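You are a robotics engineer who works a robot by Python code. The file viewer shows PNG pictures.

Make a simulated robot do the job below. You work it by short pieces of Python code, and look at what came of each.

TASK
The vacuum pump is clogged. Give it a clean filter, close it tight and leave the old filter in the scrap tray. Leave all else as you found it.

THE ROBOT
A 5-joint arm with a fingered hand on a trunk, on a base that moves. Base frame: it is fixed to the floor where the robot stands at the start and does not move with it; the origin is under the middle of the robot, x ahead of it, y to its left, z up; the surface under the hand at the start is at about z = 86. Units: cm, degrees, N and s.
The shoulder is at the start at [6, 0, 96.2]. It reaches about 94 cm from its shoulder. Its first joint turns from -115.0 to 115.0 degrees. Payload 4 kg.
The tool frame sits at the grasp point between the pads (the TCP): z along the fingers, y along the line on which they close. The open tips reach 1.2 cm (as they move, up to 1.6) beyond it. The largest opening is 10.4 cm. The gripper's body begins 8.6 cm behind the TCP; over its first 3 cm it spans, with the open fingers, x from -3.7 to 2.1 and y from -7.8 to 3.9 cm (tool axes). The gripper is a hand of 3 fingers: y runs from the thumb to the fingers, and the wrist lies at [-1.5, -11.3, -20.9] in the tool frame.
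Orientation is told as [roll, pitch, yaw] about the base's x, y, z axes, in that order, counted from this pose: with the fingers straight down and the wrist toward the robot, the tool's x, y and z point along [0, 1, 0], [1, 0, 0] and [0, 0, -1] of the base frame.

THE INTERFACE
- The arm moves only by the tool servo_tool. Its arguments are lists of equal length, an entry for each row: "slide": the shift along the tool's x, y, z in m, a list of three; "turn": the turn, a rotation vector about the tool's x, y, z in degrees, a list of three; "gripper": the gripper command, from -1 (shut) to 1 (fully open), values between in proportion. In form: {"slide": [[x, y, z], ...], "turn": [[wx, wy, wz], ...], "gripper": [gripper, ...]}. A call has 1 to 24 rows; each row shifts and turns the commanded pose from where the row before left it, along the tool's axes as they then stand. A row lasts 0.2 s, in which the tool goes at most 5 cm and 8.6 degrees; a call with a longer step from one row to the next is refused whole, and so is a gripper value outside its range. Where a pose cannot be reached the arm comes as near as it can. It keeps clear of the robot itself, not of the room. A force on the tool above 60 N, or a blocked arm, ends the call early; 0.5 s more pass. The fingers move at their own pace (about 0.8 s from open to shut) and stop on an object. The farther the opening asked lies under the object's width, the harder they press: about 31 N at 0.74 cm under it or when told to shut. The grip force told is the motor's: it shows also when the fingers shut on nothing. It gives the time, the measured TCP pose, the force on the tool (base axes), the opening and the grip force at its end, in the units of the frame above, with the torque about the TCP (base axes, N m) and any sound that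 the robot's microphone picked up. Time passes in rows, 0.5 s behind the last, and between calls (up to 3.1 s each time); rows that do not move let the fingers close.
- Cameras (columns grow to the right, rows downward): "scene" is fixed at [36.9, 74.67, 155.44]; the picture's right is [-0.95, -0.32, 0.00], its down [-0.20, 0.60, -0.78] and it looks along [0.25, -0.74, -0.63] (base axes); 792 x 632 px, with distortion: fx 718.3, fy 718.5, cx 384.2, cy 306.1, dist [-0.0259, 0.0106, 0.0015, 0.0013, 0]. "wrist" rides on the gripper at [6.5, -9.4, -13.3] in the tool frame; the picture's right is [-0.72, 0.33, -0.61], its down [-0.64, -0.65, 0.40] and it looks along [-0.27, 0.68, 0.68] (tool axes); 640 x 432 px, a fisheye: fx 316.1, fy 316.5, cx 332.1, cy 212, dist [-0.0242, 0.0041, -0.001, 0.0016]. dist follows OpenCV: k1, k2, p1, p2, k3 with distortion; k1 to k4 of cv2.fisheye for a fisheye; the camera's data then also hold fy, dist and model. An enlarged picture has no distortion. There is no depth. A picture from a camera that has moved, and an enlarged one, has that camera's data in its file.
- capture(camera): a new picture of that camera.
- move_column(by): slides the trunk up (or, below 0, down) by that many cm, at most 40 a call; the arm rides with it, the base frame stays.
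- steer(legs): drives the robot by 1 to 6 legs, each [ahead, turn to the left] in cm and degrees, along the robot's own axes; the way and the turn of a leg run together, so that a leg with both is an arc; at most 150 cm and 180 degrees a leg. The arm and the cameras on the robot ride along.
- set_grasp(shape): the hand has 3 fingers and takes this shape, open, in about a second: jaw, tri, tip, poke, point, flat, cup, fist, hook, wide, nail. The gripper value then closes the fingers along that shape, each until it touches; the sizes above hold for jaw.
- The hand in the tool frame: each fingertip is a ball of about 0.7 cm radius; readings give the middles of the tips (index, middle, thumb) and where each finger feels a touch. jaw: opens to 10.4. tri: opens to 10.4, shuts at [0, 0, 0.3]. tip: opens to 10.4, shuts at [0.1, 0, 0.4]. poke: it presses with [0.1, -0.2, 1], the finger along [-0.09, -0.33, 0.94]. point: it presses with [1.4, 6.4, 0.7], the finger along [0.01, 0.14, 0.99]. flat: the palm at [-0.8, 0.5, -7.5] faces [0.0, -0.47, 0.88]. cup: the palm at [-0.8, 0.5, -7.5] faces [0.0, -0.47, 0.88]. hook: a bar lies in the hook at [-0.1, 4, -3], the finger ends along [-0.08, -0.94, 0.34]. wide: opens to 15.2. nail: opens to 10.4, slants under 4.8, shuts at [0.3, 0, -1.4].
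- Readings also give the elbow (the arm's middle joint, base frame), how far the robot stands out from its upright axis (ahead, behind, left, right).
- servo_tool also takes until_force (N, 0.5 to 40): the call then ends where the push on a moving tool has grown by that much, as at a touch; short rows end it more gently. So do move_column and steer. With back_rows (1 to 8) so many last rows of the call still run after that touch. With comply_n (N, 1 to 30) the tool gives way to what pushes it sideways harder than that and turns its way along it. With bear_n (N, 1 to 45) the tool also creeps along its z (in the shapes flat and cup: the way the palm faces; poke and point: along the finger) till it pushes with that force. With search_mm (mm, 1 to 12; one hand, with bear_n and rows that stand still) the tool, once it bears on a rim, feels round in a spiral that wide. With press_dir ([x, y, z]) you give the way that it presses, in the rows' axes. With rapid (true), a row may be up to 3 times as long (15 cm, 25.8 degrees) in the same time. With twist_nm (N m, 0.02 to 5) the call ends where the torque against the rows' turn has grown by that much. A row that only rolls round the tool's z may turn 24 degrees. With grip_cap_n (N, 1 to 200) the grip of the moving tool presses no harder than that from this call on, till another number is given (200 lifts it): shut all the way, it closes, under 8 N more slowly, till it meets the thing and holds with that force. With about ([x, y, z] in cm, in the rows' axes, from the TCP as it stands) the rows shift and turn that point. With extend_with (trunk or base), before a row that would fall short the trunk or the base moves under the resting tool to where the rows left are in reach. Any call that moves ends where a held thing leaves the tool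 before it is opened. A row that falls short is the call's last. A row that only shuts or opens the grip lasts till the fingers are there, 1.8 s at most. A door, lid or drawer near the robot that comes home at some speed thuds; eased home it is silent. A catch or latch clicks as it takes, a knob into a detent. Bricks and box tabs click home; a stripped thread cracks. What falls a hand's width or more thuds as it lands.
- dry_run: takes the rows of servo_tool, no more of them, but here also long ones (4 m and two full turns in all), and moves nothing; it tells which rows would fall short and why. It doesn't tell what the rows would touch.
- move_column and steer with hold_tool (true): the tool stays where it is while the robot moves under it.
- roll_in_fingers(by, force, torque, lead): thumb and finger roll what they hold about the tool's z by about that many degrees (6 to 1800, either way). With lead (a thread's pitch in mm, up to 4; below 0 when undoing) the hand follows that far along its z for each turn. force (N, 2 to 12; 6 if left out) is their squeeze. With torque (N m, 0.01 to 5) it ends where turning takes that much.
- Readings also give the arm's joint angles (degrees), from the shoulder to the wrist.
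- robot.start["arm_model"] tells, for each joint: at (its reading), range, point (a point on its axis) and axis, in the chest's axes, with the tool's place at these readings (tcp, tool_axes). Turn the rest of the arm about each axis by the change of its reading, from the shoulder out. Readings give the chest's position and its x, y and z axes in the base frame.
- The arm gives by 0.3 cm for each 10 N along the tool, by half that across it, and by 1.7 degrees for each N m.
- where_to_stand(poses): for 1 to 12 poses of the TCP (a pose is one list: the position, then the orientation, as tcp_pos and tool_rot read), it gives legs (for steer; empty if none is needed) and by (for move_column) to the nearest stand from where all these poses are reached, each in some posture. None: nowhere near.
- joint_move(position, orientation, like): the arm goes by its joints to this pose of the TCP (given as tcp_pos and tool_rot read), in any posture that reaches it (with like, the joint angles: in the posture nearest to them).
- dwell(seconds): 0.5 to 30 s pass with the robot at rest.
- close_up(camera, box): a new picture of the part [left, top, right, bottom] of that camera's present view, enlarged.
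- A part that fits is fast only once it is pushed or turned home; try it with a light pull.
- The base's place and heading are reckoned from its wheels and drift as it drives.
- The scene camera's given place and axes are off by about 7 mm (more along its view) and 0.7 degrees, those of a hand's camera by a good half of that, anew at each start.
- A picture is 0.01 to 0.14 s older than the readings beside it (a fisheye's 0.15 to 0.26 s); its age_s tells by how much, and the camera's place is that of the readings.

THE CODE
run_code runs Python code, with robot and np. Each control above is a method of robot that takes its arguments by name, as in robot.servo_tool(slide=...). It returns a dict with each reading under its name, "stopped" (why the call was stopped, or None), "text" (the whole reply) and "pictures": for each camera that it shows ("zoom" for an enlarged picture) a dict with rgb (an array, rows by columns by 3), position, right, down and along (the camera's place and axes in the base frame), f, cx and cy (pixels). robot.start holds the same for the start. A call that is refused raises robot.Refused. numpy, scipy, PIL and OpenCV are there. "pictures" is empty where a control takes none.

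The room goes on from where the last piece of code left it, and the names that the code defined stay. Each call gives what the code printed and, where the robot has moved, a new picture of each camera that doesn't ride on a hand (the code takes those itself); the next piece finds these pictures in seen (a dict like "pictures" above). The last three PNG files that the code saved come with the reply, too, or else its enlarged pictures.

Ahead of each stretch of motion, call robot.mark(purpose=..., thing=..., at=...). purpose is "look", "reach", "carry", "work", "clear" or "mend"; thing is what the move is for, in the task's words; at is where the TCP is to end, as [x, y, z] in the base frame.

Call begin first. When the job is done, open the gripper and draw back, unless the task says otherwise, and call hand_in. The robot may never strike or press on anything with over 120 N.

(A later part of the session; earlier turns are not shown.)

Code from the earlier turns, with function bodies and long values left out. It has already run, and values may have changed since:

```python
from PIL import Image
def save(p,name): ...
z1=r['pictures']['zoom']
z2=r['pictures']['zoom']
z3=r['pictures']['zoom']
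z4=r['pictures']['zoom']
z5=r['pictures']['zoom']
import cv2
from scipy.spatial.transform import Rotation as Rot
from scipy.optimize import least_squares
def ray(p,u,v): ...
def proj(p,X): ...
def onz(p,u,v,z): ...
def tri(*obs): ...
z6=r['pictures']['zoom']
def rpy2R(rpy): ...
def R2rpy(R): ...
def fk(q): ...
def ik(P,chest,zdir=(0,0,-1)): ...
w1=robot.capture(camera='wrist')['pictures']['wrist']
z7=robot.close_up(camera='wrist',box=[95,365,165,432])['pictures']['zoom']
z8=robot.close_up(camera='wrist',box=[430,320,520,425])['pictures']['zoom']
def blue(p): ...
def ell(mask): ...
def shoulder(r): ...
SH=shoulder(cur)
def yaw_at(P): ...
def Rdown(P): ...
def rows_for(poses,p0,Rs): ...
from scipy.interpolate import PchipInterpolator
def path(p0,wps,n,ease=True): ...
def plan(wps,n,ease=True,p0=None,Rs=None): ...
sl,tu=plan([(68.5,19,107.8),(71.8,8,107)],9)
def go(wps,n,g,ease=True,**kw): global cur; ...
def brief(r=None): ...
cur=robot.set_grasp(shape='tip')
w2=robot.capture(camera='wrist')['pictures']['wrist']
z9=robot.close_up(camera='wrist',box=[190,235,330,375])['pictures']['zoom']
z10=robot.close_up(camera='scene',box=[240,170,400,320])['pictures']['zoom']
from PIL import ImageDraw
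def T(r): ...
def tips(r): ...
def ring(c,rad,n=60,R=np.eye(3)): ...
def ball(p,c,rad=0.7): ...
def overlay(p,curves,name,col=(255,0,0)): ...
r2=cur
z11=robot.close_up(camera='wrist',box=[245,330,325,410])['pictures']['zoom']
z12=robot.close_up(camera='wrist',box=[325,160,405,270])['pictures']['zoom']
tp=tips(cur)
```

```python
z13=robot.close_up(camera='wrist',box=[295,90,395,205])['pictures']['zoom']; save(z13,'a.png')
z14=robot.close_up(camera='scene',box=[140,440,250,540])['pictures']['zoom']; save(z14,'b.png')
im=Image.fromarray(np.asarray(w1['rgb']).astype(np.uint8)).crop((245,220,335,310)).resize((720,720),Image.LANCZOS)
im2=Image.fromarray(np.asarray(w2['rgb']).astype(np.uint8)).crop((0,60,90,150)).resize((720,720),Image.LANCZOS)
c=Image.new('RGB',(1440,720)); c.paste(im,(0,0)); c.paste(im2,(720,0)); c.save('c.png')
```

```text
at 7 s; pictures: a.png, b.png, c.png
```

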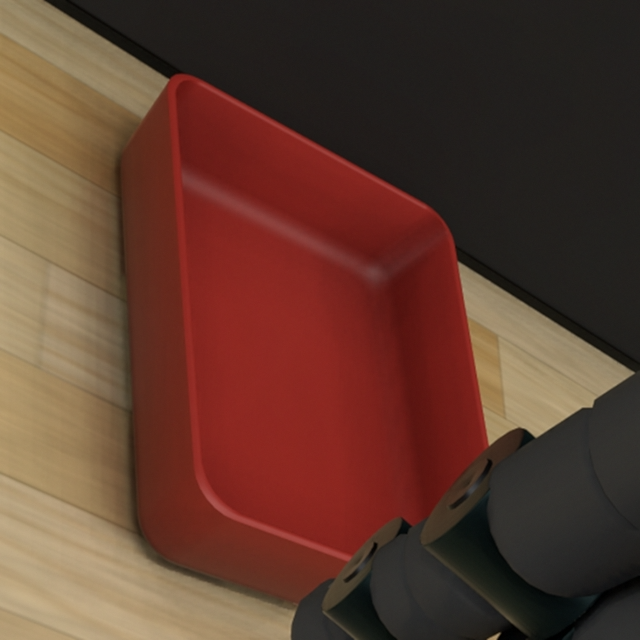

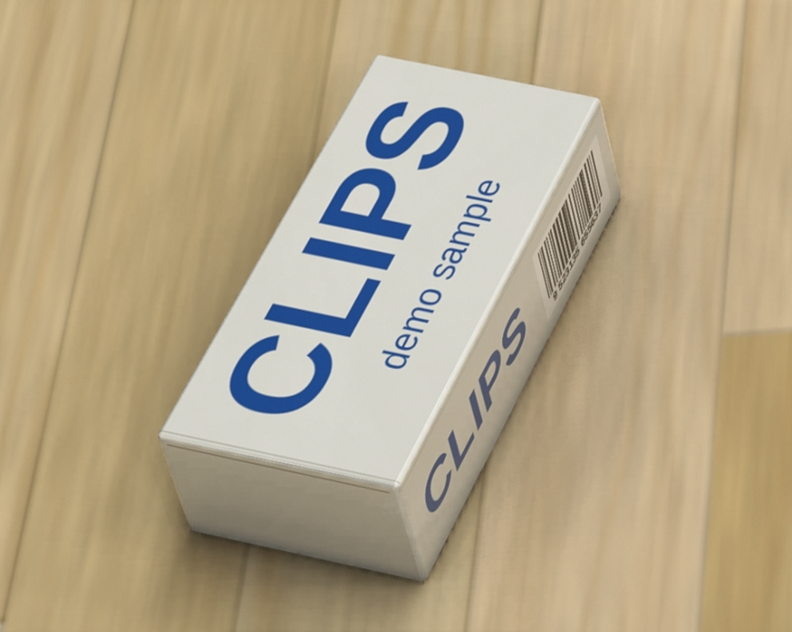

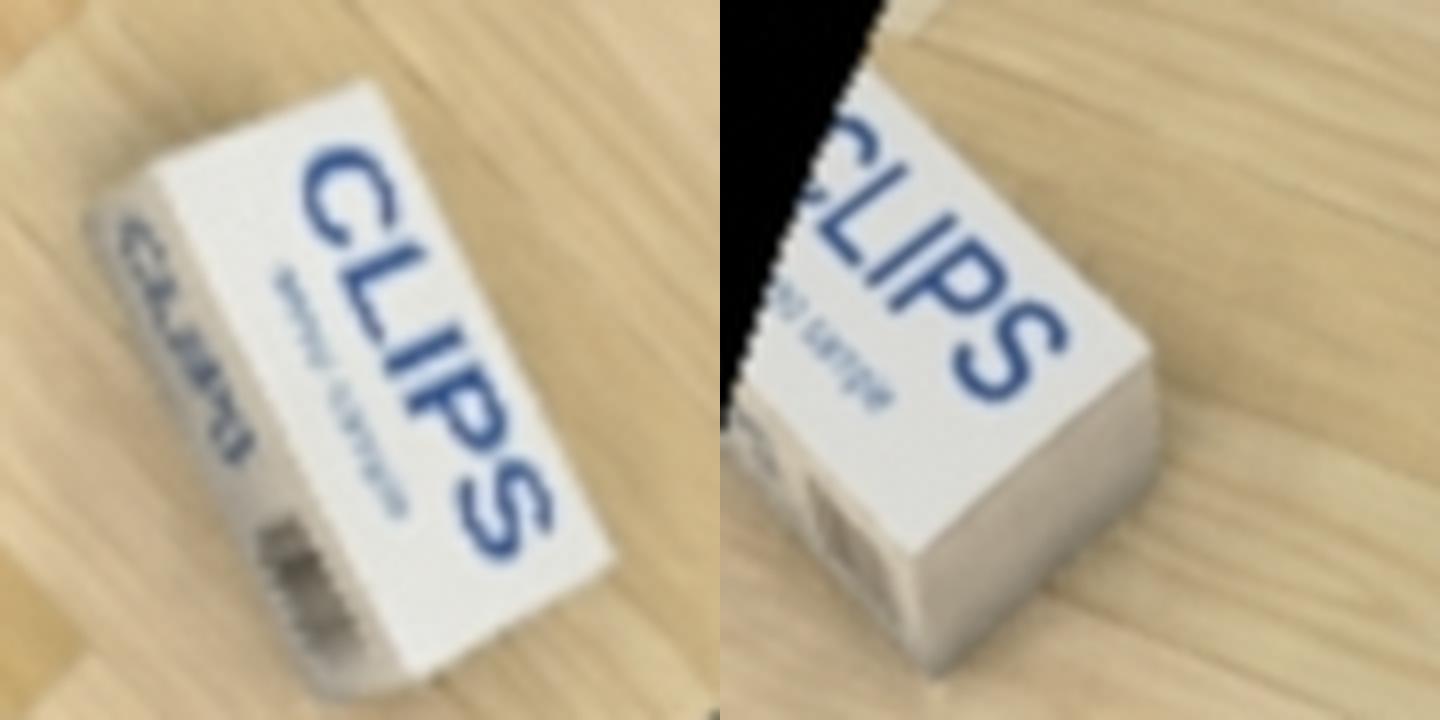

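```python
def c1(u,v): return (245+u/8-0.5,220+v/8-0.5)
def c2(u,v): return ((u-720)/8-0.5,60+v/8-0.5)
# (picture, kind, u, v, sigma in deg)
OBS={
'old':[(z3,'s',380,192,.03),(z4,'w0',468,383,.1),(z9,'w',398,236.5,.08)],
'new':[(z2,'s',383,255,.03),(z7,'w',368,288,.08),(z5,'w0',385,283,.3)],
'screw':[(z1,'s',401,572,.05),(z4,'w0',53,164,.15)],
'pc':[(z3,'s',598,347,.1),(z4,'w0',353,503,.2),(z9,'w',388,503,.3)],
'cA':[(z14,'s',160,435,.04),(w1,'w',*c1(370,78),.15)],
'cB':[(z14,'s',398,485,.04),(w1,'w',*c1(155,165),.15)],
'cC':[(z14,'s',598,98,.04),(w1,'w',*c1(420,678),.15),(w2,'w',*c2(915,555),.15)],
'cD':[(z14,'s',378,55,.04),(w1,'w',*c1(620,558),.15),(w2,'w',*c2(1152,350),.15)],
't1':[(z6,'s',90,428,.1),(z8,'w',236,69,.2),(z13,'w',178,78,.2)],
't2':[(z6,'s',138,203,.1),(z8,'w',351,193,.2),(z13,'w',440,218,.2)],
't3':[(z6,'s',660,363,.1),(z8,'w',224,380,.2),(z13,'w',208,497,.2)],
't4':[(z6,'s',673,147,.1),(z8,'w',363,509,.2)],
}
tp=tips(r2); tp0=tips(robot.start)
FIX=[(z10,'s',174,199,.06,tp[0]),(z10,'s',513,261,.06,tp[2]),(z10,'s',350,85,.08,tp[1]),
     (z12,'w',233,256,.25,tp[0]),(z11,'w',277,325,.8,tp[2])]
def corr(p,kind,x):
    q={k:v for k,v in p.items()}
    B=np.array([p['right'],p['down'],p['along']]).T
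    o=x[0:6] if kind=='s' else x[6:12]
    pos=np.array(p['position'])+B@o[:3]; B=B@Rot.from_rotvec(np.radians(o[3:])).as_matrix()
    if kind=='w0':
        Q=Rot.from_euler('z',x[14],degrees=True).as_matrix(); pos=Q@pos+[x[12],x[13],0]; B=Q@B
    q['position']=pos; q['right'],q['down'],q['along']=B.T
    return q
def resid_one(p,k,u,v,s,X,x):
    o,d=ray(corr(p,k,x),u,v); e=X-o; e/=np.linalg.norm(e)
    return np.degrees(np.cross(d,e))/s
def BA():
    names=list(OBS)
    def f(x):
        out=[x[0:3]/[.5,.5,.9],x[3:6]/.5,x[6:9]/.25,x[9:12]/.3,x[12:15]/[.25,.15,.2]]
        for i,n in enumerate(names):
            X=x[15+3*i:18+3*i]
            for p,k,u,v,s in OBS[n]: out.append(resid_one(p,k,u,v,s,X,x))
        for p,k,u,v,s,X in FIX: out.append(resid_one(p,k,u,v,s,X,x))
        return np.concatenate(out)
    x0=np.r_[np.zeros(15),np.concatenate([tri(*[(p,u,v) for p,k,u,v,s in OBS[n]])[0] for n in names])]
    s=least_squares(f,x0,loss='soft_l1',f_scale=2); C=np.linalg.inv(s.jac.T@s.jac); sd=np.sqrt(np.diag(C))
    print('cost',s.cost,'params',s.x[:15].round(2))
    for i,n in enumerate(names): print(n,s.x[15+3*i:18+3*i].round(2),sd[15+3*i:18+3*i].round(2))
    return s.x,{n:s.x[15+3*i:18+3*i] for i,n in enumerate(names)}
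CX,PT=BA()
def C(p,k='w'): return corr(p,k,CX)
c=PT['old']
cv=[ring(c,1.65),ring(c+[0,0,1.0],2.45),ring(c+[0,0,-5],1.65),ring(c+[0,0,-4.3],2.68),ring(c+[0,0,-5.7],2.68)]
overlay(C(z9),cv,'a.png'); overlay(C(z3,'s'),cv,'b.png'); overlay(C(z4,'w0'),cv,'c.png')
```

```text
cost 6.315226087539549 params [-0.03 -0.32 -0.08 -0.02  0.17  0.69  0.05  0.13  0.47 -0.09 -0.13 -0.17
  0.14 -0.04 -0.04]
old [72.27  0.83 98.01] [0.11 0.11 0.15]
new [49.85 26.42 91.02] [0.11 0.1  0.27]
screw [66.75 13.84 86.48] [0.2  0.23 0.3 ]
pc [70.22 -4.03 91.4 ] [0.19 0.24 0.29]
cA [75.63 37.9  89.22] [0.25 0.13 0.27]
cB [71.22 37.47 89.13] [0.22 0.12 0.26]
cC [71.93 28.87 89.17] [0.18 0.11 0.19]
cD [76.36 29.24 89.18] [0.2  0.12 0.19]
t1 [108.09   6.17  89.51] [0.44 0.26 0.32]
t2 [113.36  -3.43  89.57] [0.54 0.35 0.37]
t3 [94.57 -1.05 89.7 ] [0.37 0.26 0.33]
t4 [ 99.31 -10.03  90.14] [0.94 1.03 0.79]
at 7 s; pictures: a.png, b.png, c.png
```

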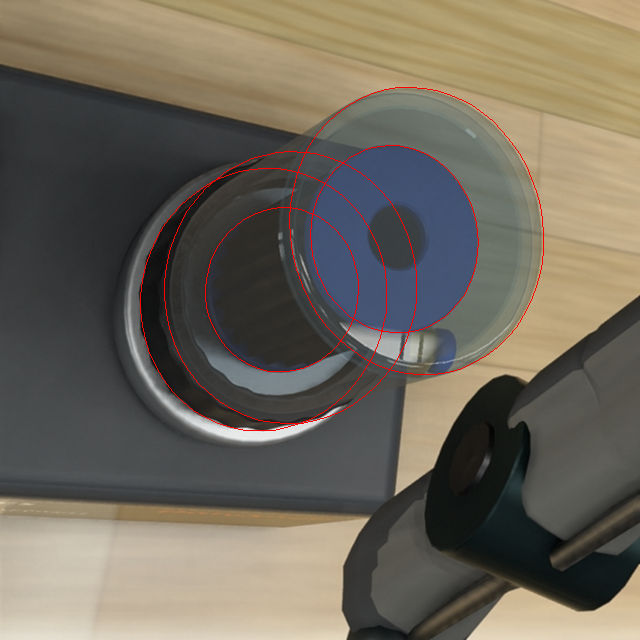

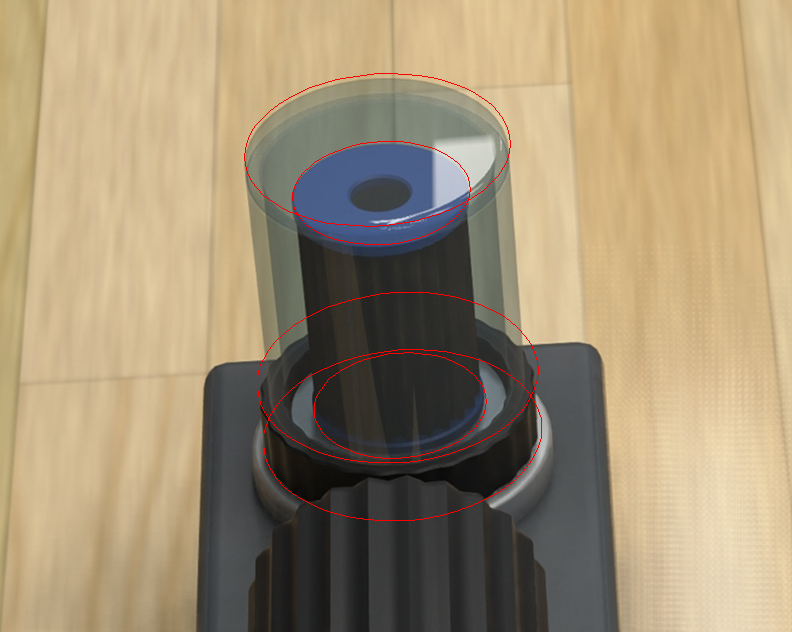

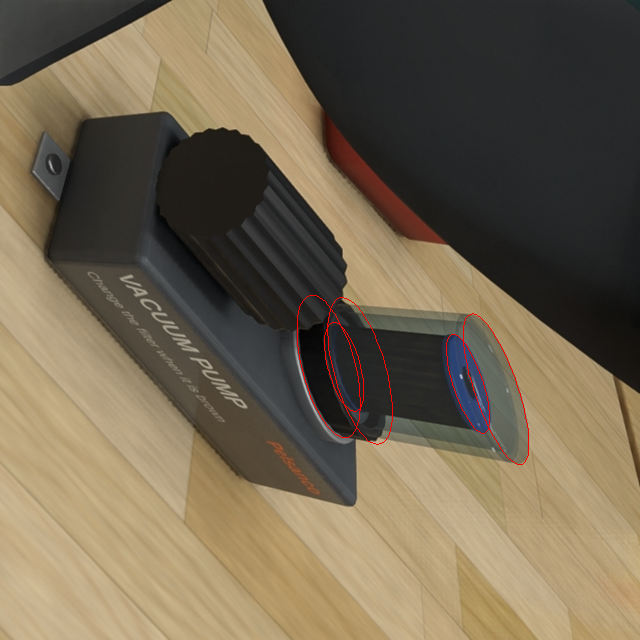

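```python
def G(w): return float(np.clip(w/10.35*2-1,-1,1))
AX=np.array([72.27,0.83])
robot.mark(purpose='reach',thing='filter bowl of the vacuum pump',at=[72.27,0.78,97.7])
go([(72.27,0.78,97.7)],6,np.linspace(G(9.3),G(6.2),6)); brief()
def look(tag,wbox=(200,190,380,370),sbox=(250,200,380,330)):
    a=robot.close_up(camera='wrist',box=list(wbox))['pictures']['zoom']; save(a,tag+'_w.png')
    b=robot.close_up(camera='scene',box=list(sbox))['pictures']['zoom']; save(b,tag+'_s.png')
    return a,b
a3,b3=look('p3'); r3=cur
print(tips(cur))
```

```text
time: 8.3
tcp_pos: [72.36, 0.7, 97.59]
tool_rot: [0.0, 0.0, -1.0]
force: [0.4, -0.6, 0.7]
wrist_torque: [-0.05, 0.01, 0.05]
opening: 6.51
grasp_force: 2.9
shape: tip
fingertips: [[0.01, 3.73, 0.38], [-0.85, -0.4, -4.77], [0.08, -4.09, 0.35]]
joint angles: [1.2, 6.5, 0.0, 117.7, 0.0, 18.8, 0.0]
elbow: [29.65, -0.2, 135.52]
joints allow a turn about the tool's z of: [0.0, 0.0]
trunk travel left (down, up): [-53.5, 45.5]
robot x, y, heading: [16.08, 0.23, 0.3]
stands out: [62.0, 28.6, 32.6, 32.6]
chest position: [15.99, -0.03, 102.23]
chest axes: [[1.0, 0.0043, 0.0], [-0.0043, 1.0, -0.0001], [0.0, 0.0001, 1.0]]
[[ 76.08960643   0.644901    97.21      ]
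 [ 71.94522638  -0.14288958 102.36      ]
 [ 68.27201912   0.85136816  97.24      ]]
at 8 s; pictures: scene, p3_w.png, p3_s.png
```

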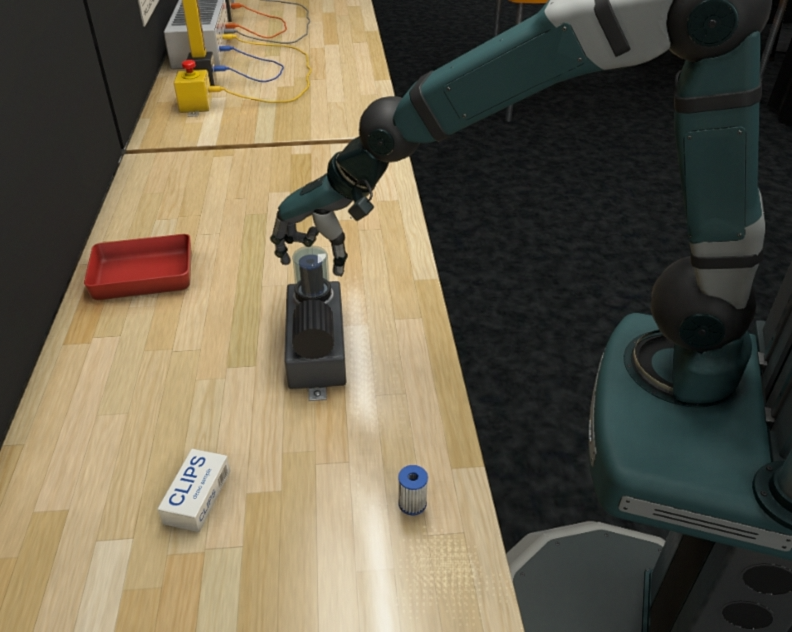

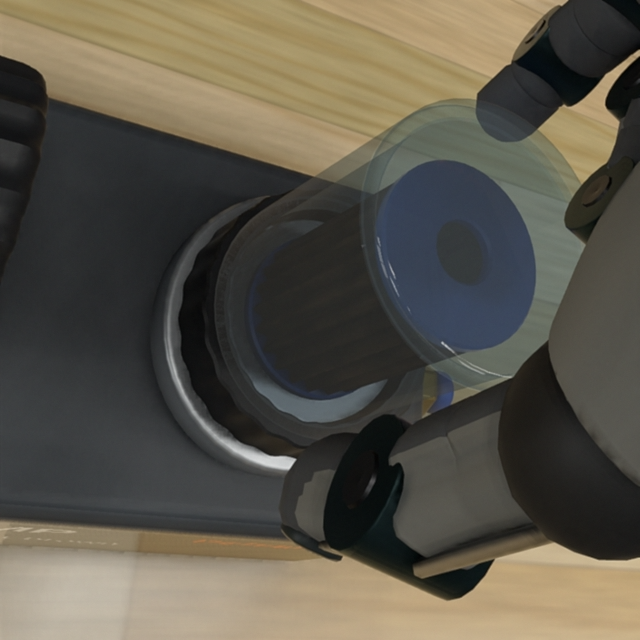

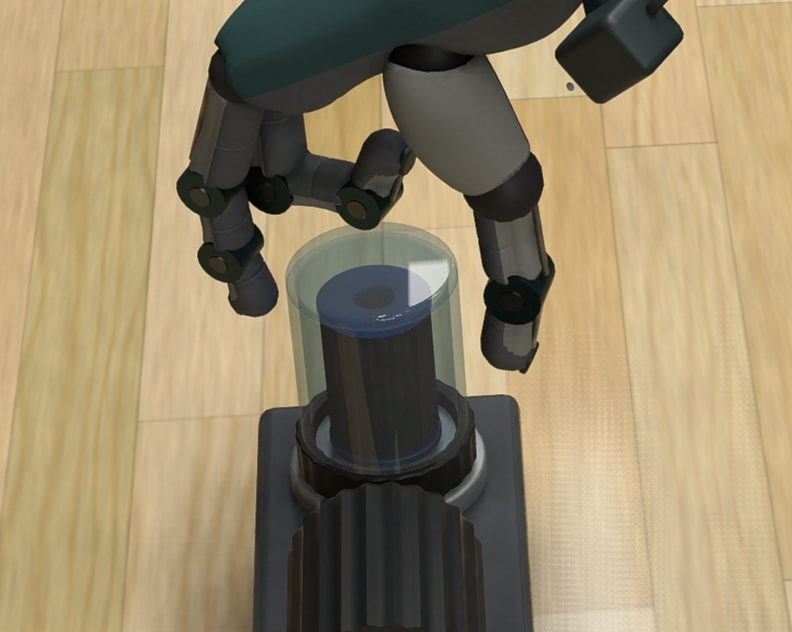

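```python
OBS['old'].append((a3,'w',463,252,.08))
tp=tips(r3)
FIX+= [(b3,'s',253,293,.06,tp[0]),(b3,'s',508,346,.06,tp[2]),(a3,'w',508,111,.3,tp[0])]
CX,PT=BA()
c=PT['old']
cv=[ring(c,1.65),ring(c+[0,0,.9],2.43),ring(c+[0,0,-5],1.65)]
overlay(C(a3),cv+[ball(C(a3),t) for t in tp],'a.png'); overlay(C(b3,'s'),cv+[ball(C(b3,'s'),t) for t in tp],'b.png')
```

```text
cost 8.64233513559109 params [-0.17 -0.26 -0.    0.04  0.27  0.64  0.01  0.12  0.52 -0.22 -0.11 -0.21
  0.17 -0.04 -0.05]
old [72.23  0.8  98.03] [0.09 0.09 0.12]
new [49.85 26.4  91.04] [0.1  0.09 0.25]
screw [66.73 13.79 86.49] [0.19 0.22 0.28]
pc [70.17 -4.03 91.45] [0.18 0.23 0.28]
cA [75.62 37.83 89.18] [0.23 0.12 0.25]
cB [71.21 37.41 89.09] [0.21 0.11 0.25]
cC [71.93 28.8  89.12] [0.16 0.1  0.17]
cD [76.36 29.16 89.13] [0.18 0.11 0.17]
t1 [108.02   6.1   89.47] [0.41 0.25 0.31]
t2 [113.27  -3.5   89.54] [0.52 0.34 0.36]
t3 [94.48 -1.09 89.7 ] [0.35 0.25 0.32]
t4 [ 99.21 -10.05  90.18] [0.92 1.02 0.78]
at 8 s; pictures: a.png, b.png
```

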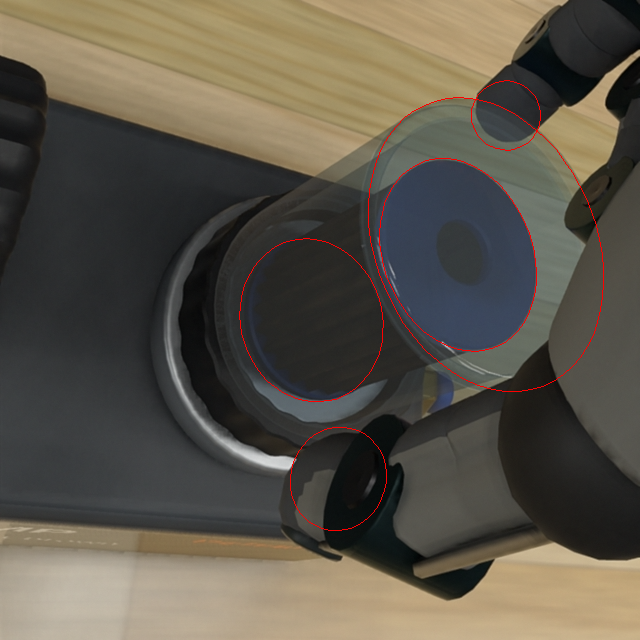

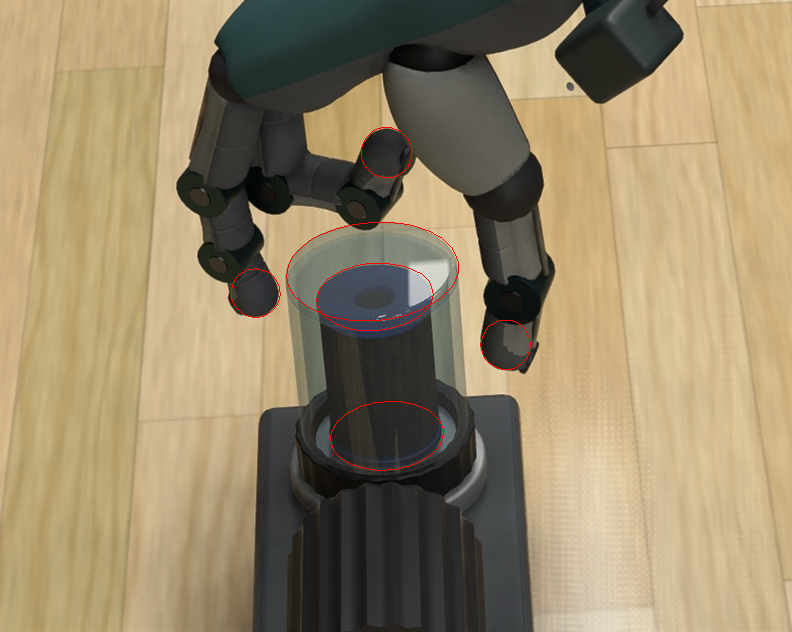

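```python
robot.mark(purpose='work',thing='unscrew the filter bowl',at=[72.3,0.7,98.0])
cur=robot.roll_in_fingers(by=-360,force=12,lead=-3); brief()
a4,b4=look('p4'); r4=cur
```

```text
time: 11.8
tcp_pos: [72.36, 0.66, 97.61]
tool_rot: [0.0, -0.1, -1.0]
force: [0.3, 0.6, -0.2]
mean force: [0.31, -0.15, 0.11]
wrist_torque: [-0.01, 0.0, -0.06]
opening: 4.1
grasp_force: 11.8
shape: tip
fingertips: [[0.01, 2.83, 0.34], [-0.89, -0.36, -5.83], [0.18, -2.97, 0.32]]
touch: [[0.06, 2.45, 0.4], -, [-0.12, -2.53, 0.37]]
joint angles: [1.2, 6.5, 0.0, 117.8, 0.0, 18.7, 0.1]
elbow: [29.32, -0.06, 135.71]
trunk travel left (down, up): [-53.5, 45.5]
robot x, y, heading: [16.08, 0.23, 0.3]
stands out: [61.4, 28.6, 32.6, 32.6]
chest position: [15.99, -0.04, 102.23]
chest axes: [[1.0, 0.0043, -0.0001], [-0.0043, 1.0, -0.0001], [0.0001, 0.0001, 1.0]]
fingers rolled: 0.0
strokes: 0
stopped: the wrist has no room to roll
at 12 s; pictures: scene, p4_w.png, p4_s.png
```

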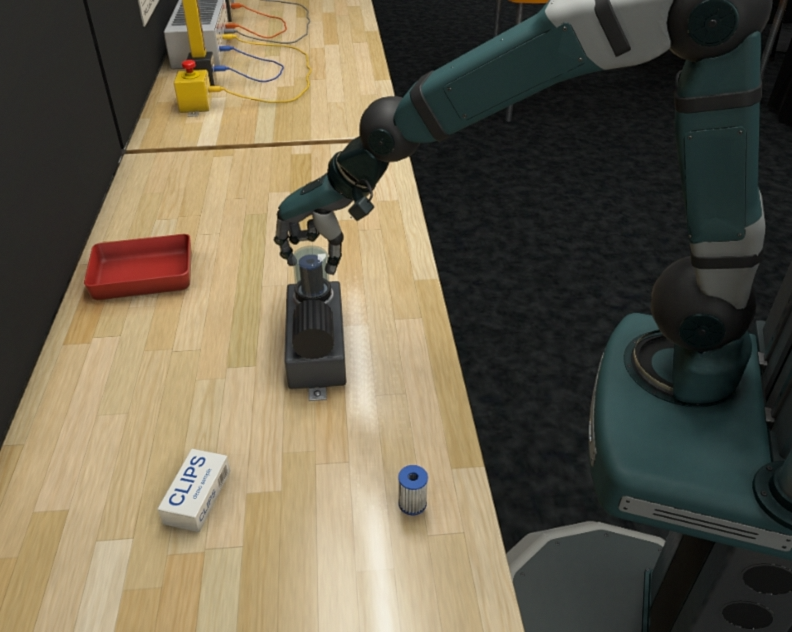

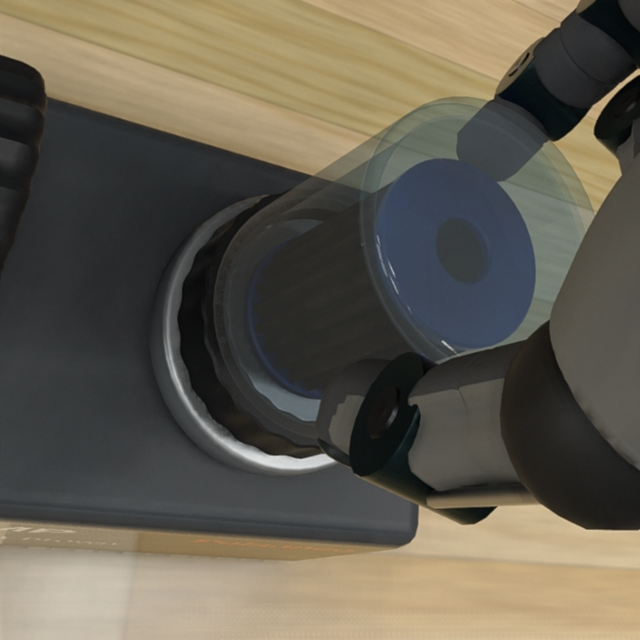

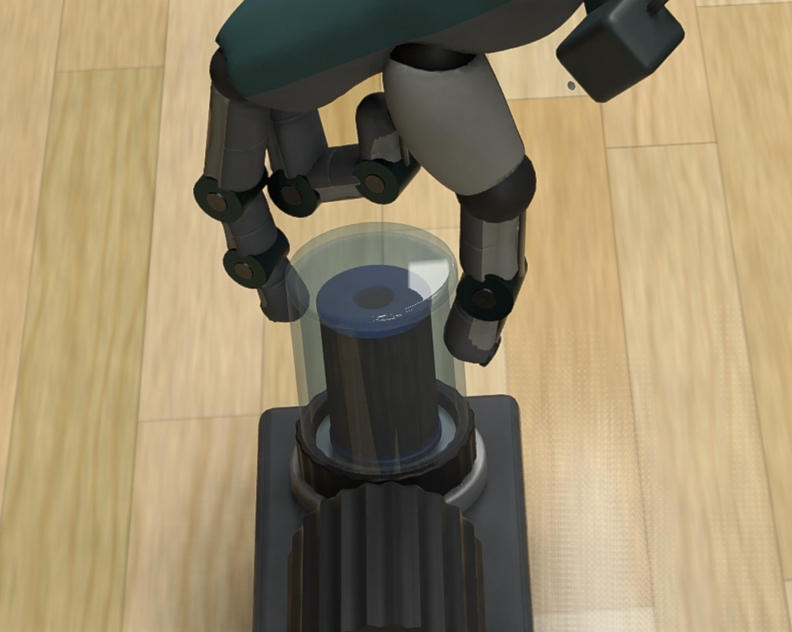

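```python
robot.mark(purpose='work',thing='unscrew the filter bowl',at=[72.36,0.7,97.6])
try:
    cur=robot.roll_in_fingers(by=-90,force=12); brief()
except robot.Refused as e: print('refused',e)
a5,b5=look('p5'); r5=cur
```

```text
time: 20.7
tcp_pos: [72.34, 0.69, 97.61]
tool_rot: [0.0, 0.0, -1.0]
force: [0.2, -0.2, -0.2]
wrist_torque: [0.03, 0.0, 0.01]
opening: 5.13
grasp_force: 0.0
shape: tip
fingertips: [[-0.05, 3.3, 0.45], [-0.89, -0.28, -5.12], [0.14, -3.5, 0.29]]
joint angles: [1.2, 6.5, 0.0, 117.7, 0.0, 18.8, 0.0]
elbow: [29.32, -0.06, 135.71]
trunk travel left (down, up): [-53.5, 45.5]
robot x, y, heading: [16.08, 0.23, 0.3]
stands out: [61.6, 28.6, 32.6, 32.6]
chest position: [15.99, -0.03, 102.23]
chest axes: [[1.0, 0.0042, 0.0], [-0.0042, 1.0, -0.0001], [0.0, 0.0001, 1.0]]
fingers rolled: -91.0
strokes: 4
at 21 s; pictures: scene, p5_w.png, p5_s.png
```

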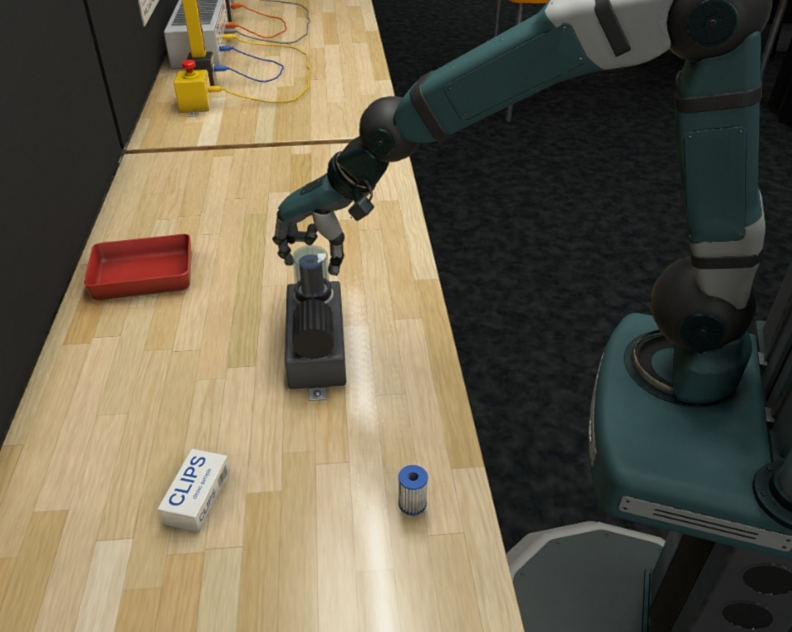

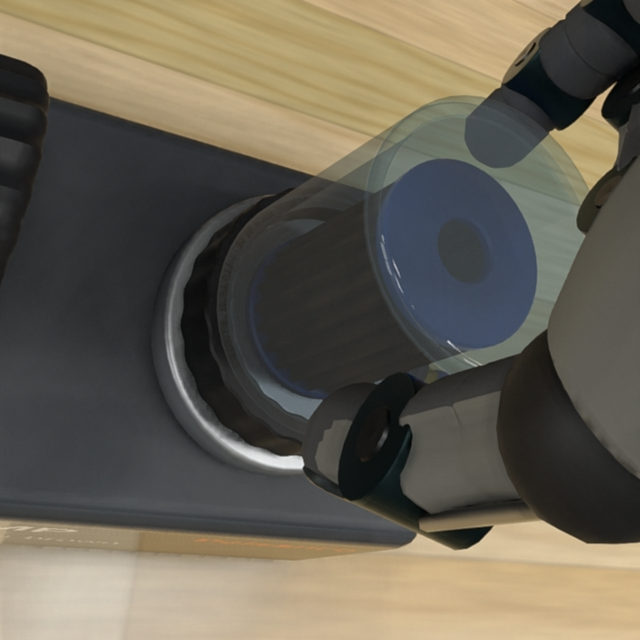

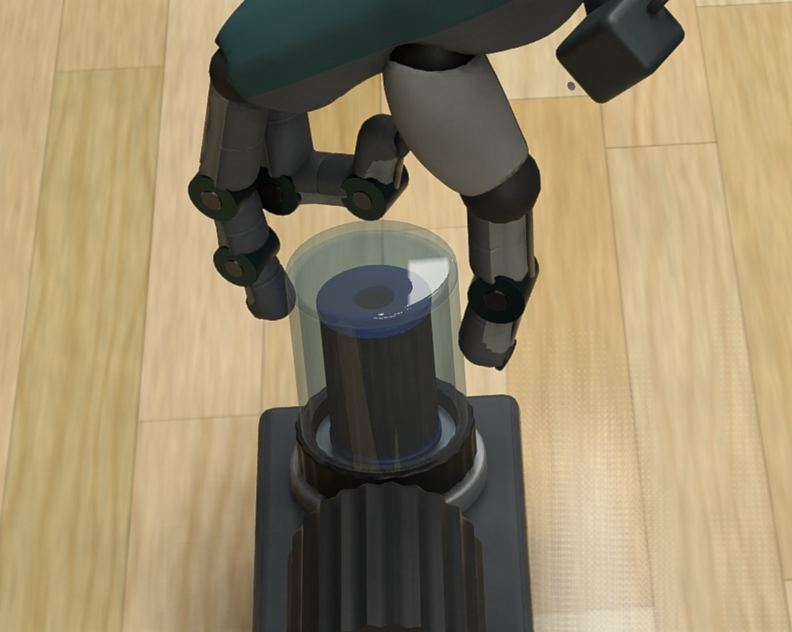

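```python
def shot():
    return robot.close_up(camera='scene',box=[270,235,355,320])['pictures']['zoom']
def edge(p):
    im=np.asarray(p['rgb']).astype(float)
    # top edge of the bowl: red minus blue falls where the glass begins
    out=[]
    for u0,u1 in [(330,345),(400,415),(440,455)]:
        c=(im[:,u0:u1,0]).mean(1)[10:125]
        g=np.diff(cv2.GaussianBlur(c[:,None],(1,5),1)[:,0]); i=np.argmin(g)
        w=-g[max(i-3,0):i+4].clip(max=0); out.append(round(float(10+(np.arange(max(i-3,0),max(i-3,0)+len(w))*w).sum()/w.sum()),2))
    return out
s1=shot(); print(edge(z3),edge(s1))
def side(ps,name,box=(200,40,600,560),sc=1.5):
    ims=[Image.fromarray(np.asarray(p['rgb']).astype(np.uint8)).crop(box) for p in ps]
    w,h=ims[0].size; w=int(w*sc);h=int(h*sc)
    c=Image.new('RGB',(w*len(ims),h))
    for i,m in enumerate(ims): c.paste(m.resize((w,h),Image.LANCZOS),(i*w,0))
    c.save(name)
side([z3,s1],'a.png')
q=proj(C(z3,'s'),[[72.23,-1.6,98.9],[72.23,-1.6,99.9]]); print(q[1]-q[0])
```

```text
[82.83, 78.0, 86.05] [79.77, 74.98, 83.23]
[ -3.46455678 -44.31119777]
at 21 s; pictures: a.png
```

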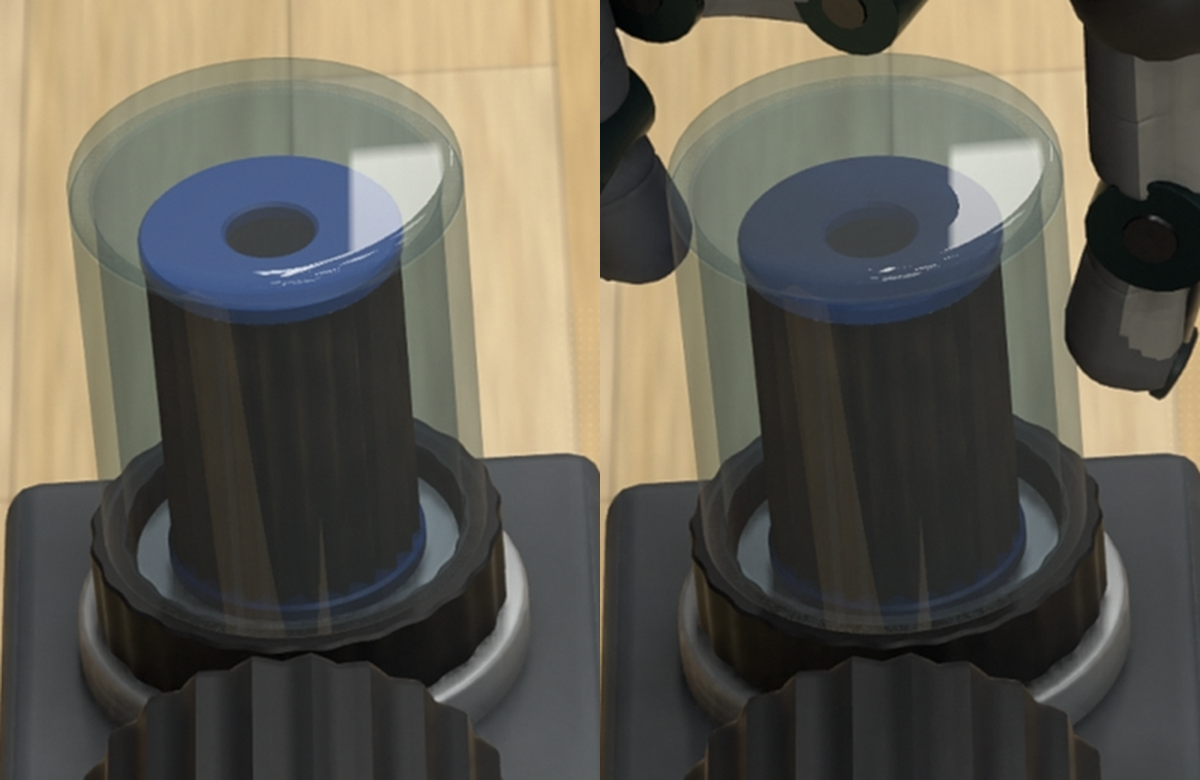

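```python
robot.mark(purpose='work',thing='unscrew the filter bowl',at=[72.36,0.7,97.8])
cur=robot.roll_in_fingers(by=-540,force=8,lead=-3); brief()
if cur.get('strokes',0)==0:
    cur=robot.roll_in_fingers(by=-270,force=8); brief()
s2=shot(); print(edge(s2)); side([s1,s2],'a.png')
```

```text
time: 23.5
tcp_pos: [72.37, 0.78, 97.56]
tool_rot: [0.0, 0.0, -0.9]
force: [1.3, -1.1, -0.2]
mean force: [1.48, -0.12, -0.03]
wrist_torque: [0.01, 0.02, 0.05]
opening: 4.15
grasp_force: 8.3
shape: tip
fingertips: [[-0.04, 2.72, 0.37], [-0.87, -0.34, -5.89], [-0.02, -3.04, 0.25]]
touch: [[-0.11, 2.25, 0.4], -, [0.02, -2.54, 0.3]]
joint angles: [1.1, 6.6, 0.0, 117.6, 0.0, 18.7, 0.1]
elbow: [29.36, 0.2, 135.46]
trunk travel left (down, up): [-53.5, 45.5]
robot x, y, heading: [16.08, 0.23, 0.3]
stands out: [61.5, 28.6, 32.6, 32.6]
chest position: [16.0, -0.04, 102.23]
chest axes: [[1.0, 0.0043, -0.0001], [-0.0043, 1.0, 0.0], [0.0001, 0.0, 1.0]]
fingers rolled: 0.0
strokes: 0
stopped: the wrist has no room to roll
time: 42.1
tcp_pos: [72.37, 0.78, 97.6]
tool_rot: [0.0, 0.0, -1.0]
force: [-0.7, -0.5, -0.3]
wrist_torque: [-0.01, -0.02, 0.04]
opening: 5.27
grasp_force: 0.1
shape: tip
fingertips: [[0.07, 3.17, 0.37], [-0.84, -0.32, -5.17], [-0.24, -3.48, 0.35]]
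joint angles: [1.2, 6.6, 0.0, 117.6, 0.0, 18.8, 0.1]
elbow: [29.36, 0.2, 135.46]
trunk travel left (down, up): [-53.5, 45.5]
robot x, y, heading: [16.08, 0.23, 0.3]
stands out: [61.8, 28.6, 32.6, 32.6]
chest position: [15.99, -0.03, 102.23]
chest axes: [[1.0, 0.0043, 0.0], [-0.0043, 1.0, -0.0001], [0.0, 0.0001, 1.0]]
fingers rolled: -268.0
strokes: 9
[70.75, 66.21, 74.75]
at 42 s; pictures: scene, a.png
```

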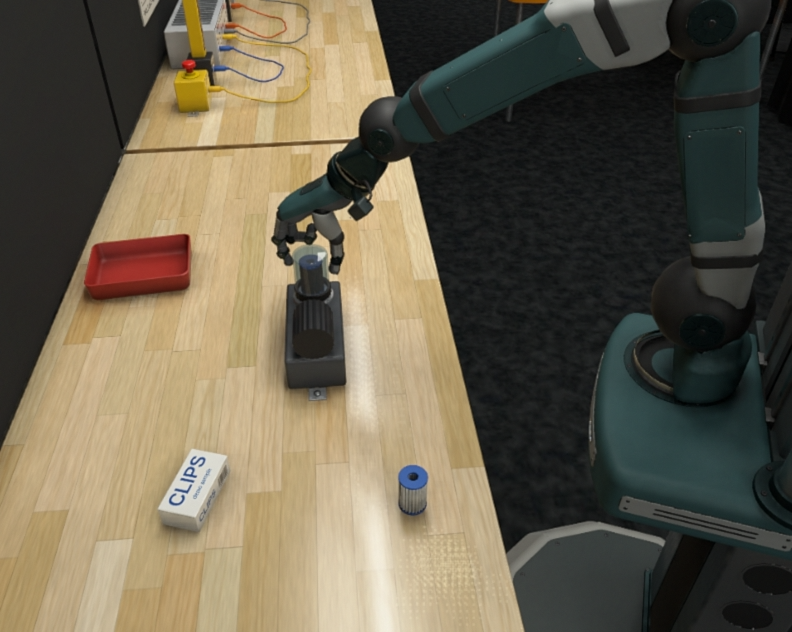

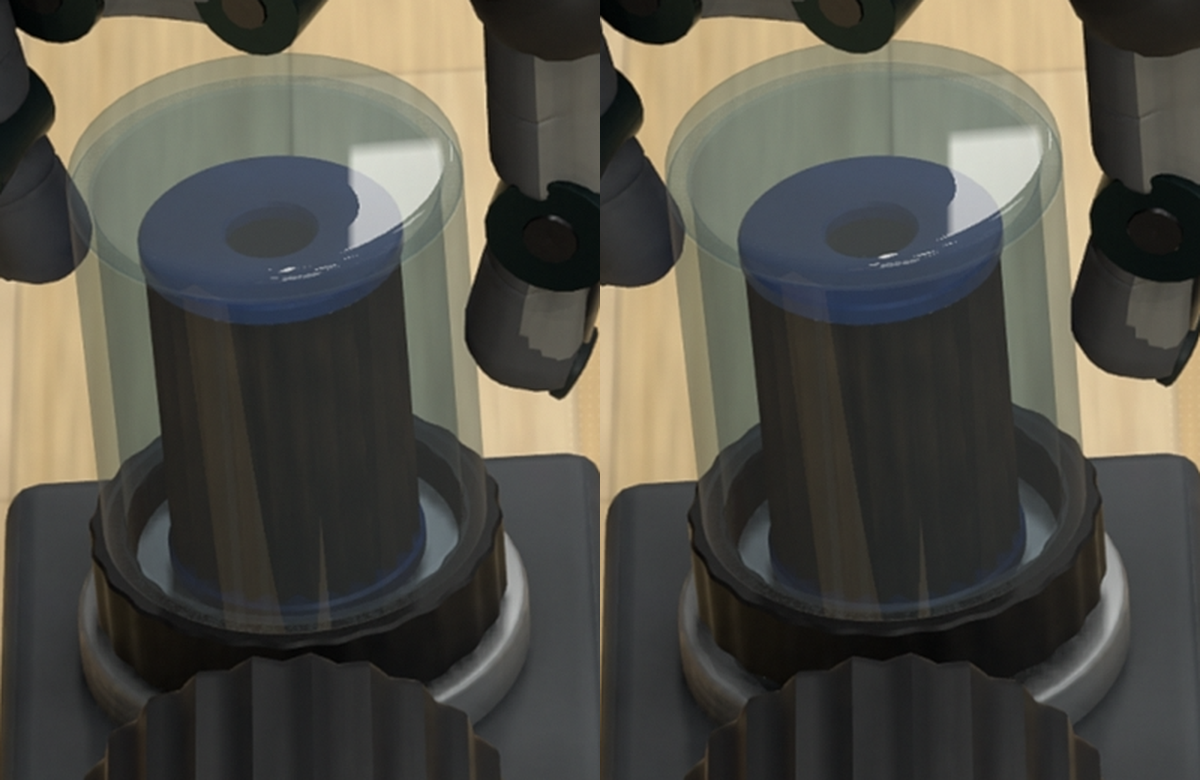

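```python
robot.mark(purpose='work',thing='unscrew the filter bowl',at=[72.37,0.78,97.6])
cur=robot.roll_in_fingers(by=-180,force=8); brief()
s3=shot(); print(edge(s3)); side([s2,s3],'a.png')
```

```text
time: 59.0
tcp_pos: [72.37, 0.77, 97.6]
tool_rot: [0.0, 0.0, -1.0]
force: [0.2, 0.0, 0.6]
mean force: [0.07, -0.58, 0.05]
wrist_torque: [-0.01, -0.01, 0.01]
opening: 5.13
grasp_force: 0.1
shape: tip
fingertips: [[0.07, 3.17, 0.37], [-0.91, -0.3, -4.94], [-0.02, -3.45, 0.32]]
joint angles: [1.2, 6.6, 0.0, 117.6, 0.0, 18.8, 0.1]
elbow: [29.36, 0.2, 135.46]
trunk travel left (down, up): [-53.5, 45.5]
robot x, y, heading: [16.08, 0.23, 0.3]
stands out: [61.8, 28.6, 32.6, 32.6]
chest position: [15.99, -0.03, 102.23]
chest axes: [[1.0, 0.0042, 0.0], [-0.0042, 1.0, -0.0001], [0.0, 0.0001, 1.0]]
fingers rolled: -179.0
strokes: 7
[80.32, 60.51, 68.53]
at 59 s; pictures: scene, a.png
```

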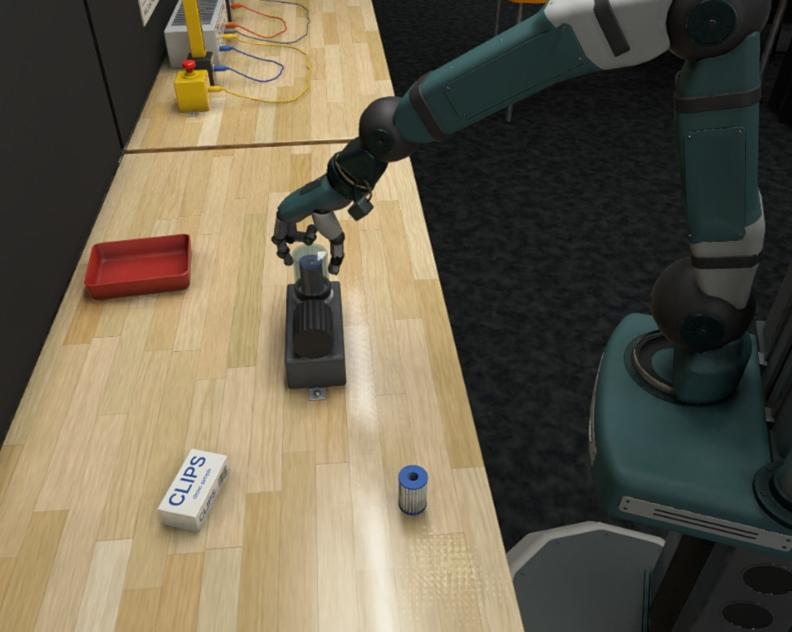

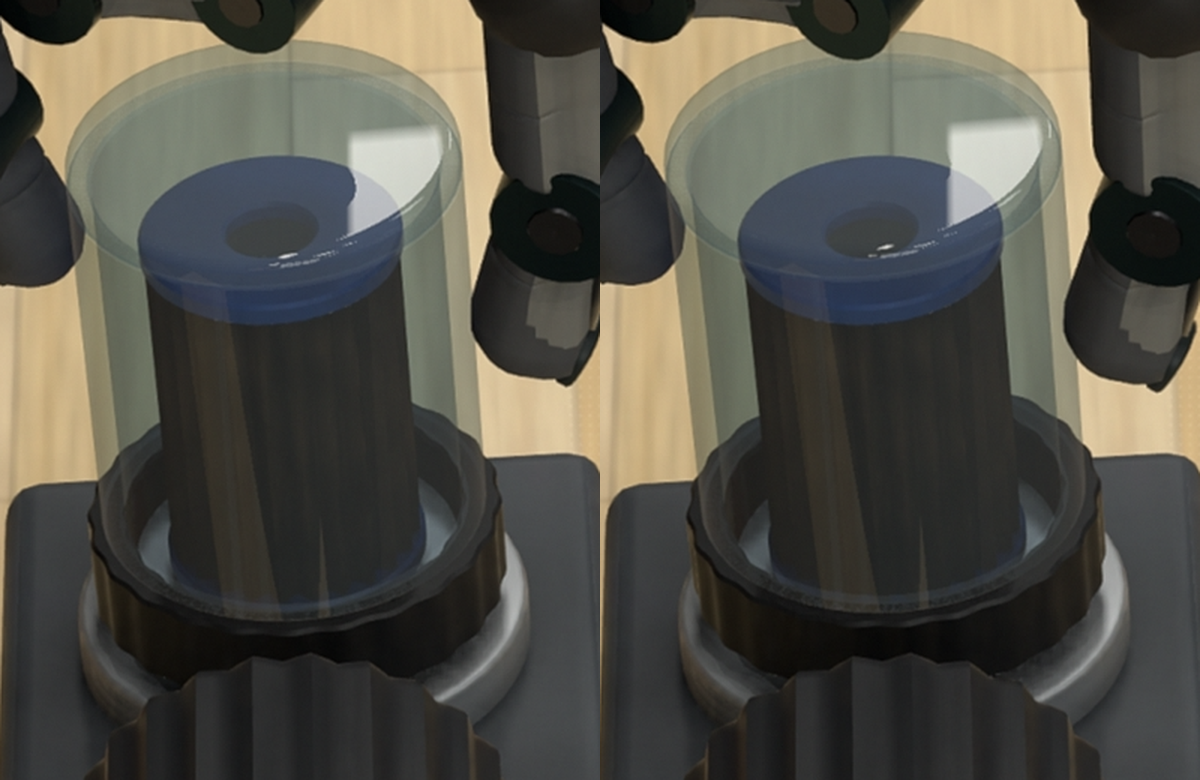

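```python
robot.mark(purpose='work',thing='unscrew the filter bowl',at=[72.37,0.78,97.6])
cur=robot.roll_in_fingers(by=-150,force=8); brief()
s4=shot(); print(edge(s4)); side([s3,s4],'a.png')
```

```text
time: 74.0
tcp_pos: [72.36, 0.77, 97.59]
tool_rot: [0.0, 0.0, -1.0]
force: [0.7, 0.3, 0.3]
mean force: [0.26, -0.16, -0.03]
wrist_torque: [0.01, 0.02, 0.03]
opening: 5.1
grasp_force: 0.1
shape: tip
fingertips: [[0.02, 3.2, 0.43], [-0.91, -0.27, -5.1], [-0.02, -3.45, 0.32]]
joint angles: [1.2, 6.6, 0.0, 117.6, 0.0, 18.8, 0.1]
elbow: [29.36, 0.2, 135.46]
trunk travel left (down, up): [-53.5, 45.5]
robot x, y, heading: [16.08, 0.23, 0.3]
stands out: [61.8, 28.6, 32.6, 32.6]
chest position: [15.99, -0.03, 102.23]
chest axes: [[1.0, 0.0042, 0.0], [-0.0042, 1.0, -0.0001], [0.0, 0.0001, 1.0]]
fingers rolled: -150.0
strokes: 6
[75.21, 55.91, 64.03]
at 74 s; pictures: scene, a.png
```

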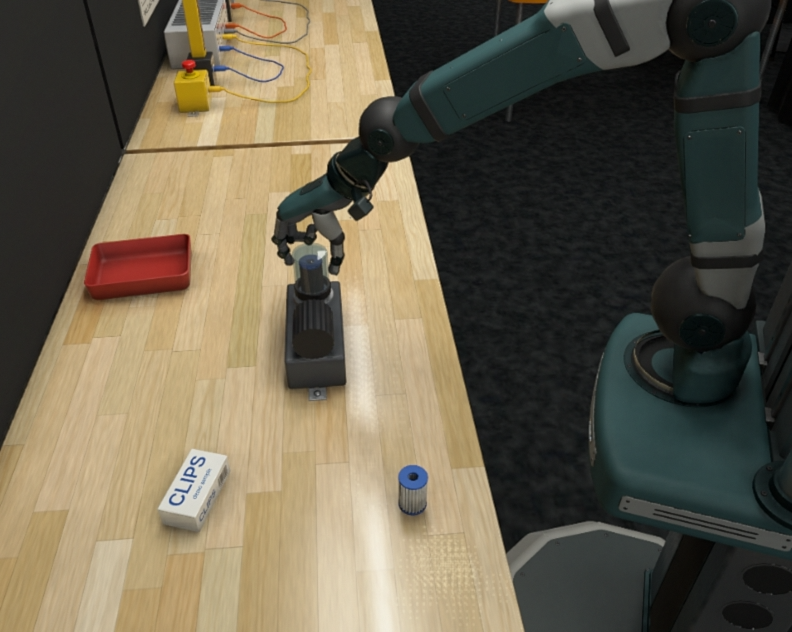

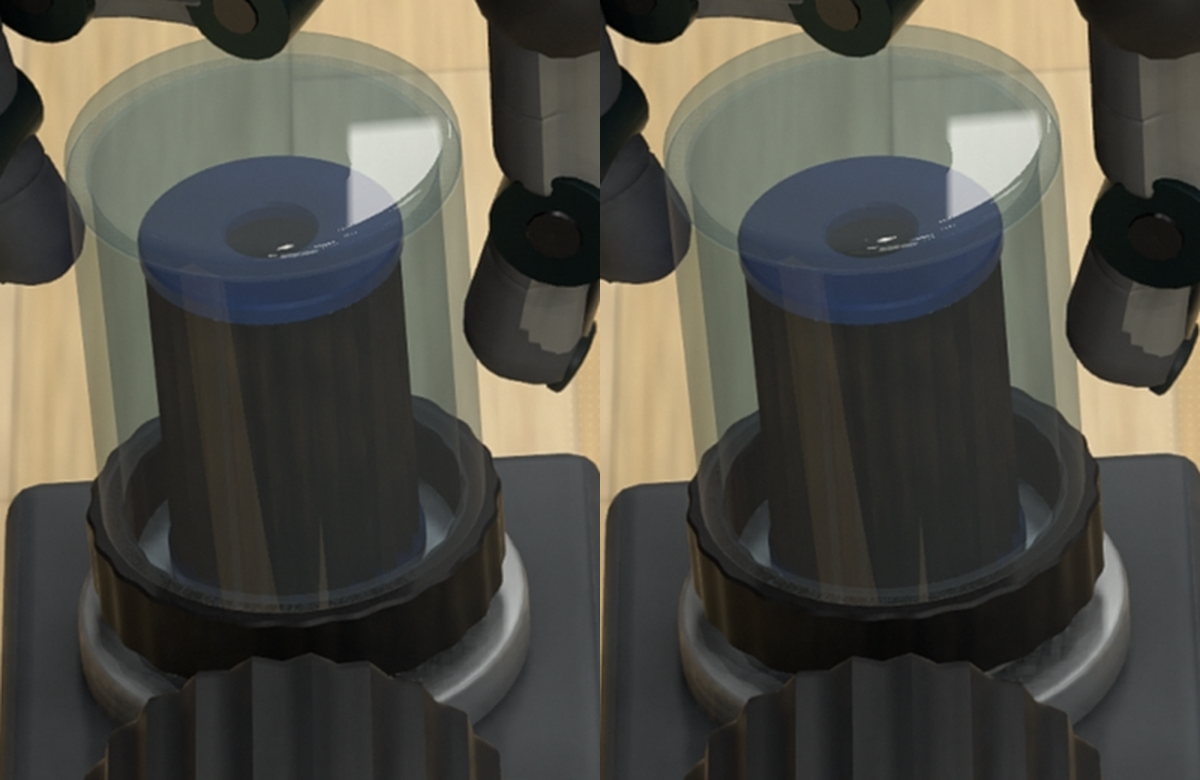

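```python
o,d=ray(C(s4,'s'),358.7,48); k=o+d*(0.45-o[1])/d[1]; print('knuckle',k,'bowl top',98.93+0.5)
if k[2]-0.7>99.43+0.25:
    robot.mark(purpose='work',thing='unscrew the filter bowl',at=[72.37,0.78,97.6])
    cur=robot.roll_in_fingers(by=-150,force=8); brief()
    s5=shot(); print(edge(s5)); side([s4,s5],'a.png')
```

```text
knuckle [ 72.62197984   0.45       100.94811615] bowl top 99.43
time: 86.8
tcp_pos: [72.37, 0.78, 97.6]
tool_rot: [0.0, 0.0, -1.0]
force: [0.6, 0.6, -0.6]
mean force: [0.16, 0.15, 0.02]
wrist_torque: [-0.02, 0.02, -0.03]
opening: 5.29
grasp_force: 0.0
shape: tip
fingertips: [[0.15, 3.18, 0.35], [-0.91, -0.27, -5.1], [-0.3, -3.52, 0.29]]
joint angles: [1.2, 6.6, 0.0, 117.6, 0.0, 18.8, 0.1]
elbow: [29.36, 0.2, 135.46]
trunk travel left (down, up): [-53.5, 45.5]
robot x, y, heading: [16.08, 0.23, 0.3]
stands out: [61.8, 28.6, 32.6, 32.6]
chest position: [15.99, -0.03, 102.23]
chest axes: [[1.0, 0.0043, 0.0], [-0.0043, 1.0, -0.0001], [0.0, 0.0001, 1.0]]
fingers rolled: -148.0
strokes: 5
[71.66, 66.99, 60.41]
at 87 s; pictures: scene, a.png
```

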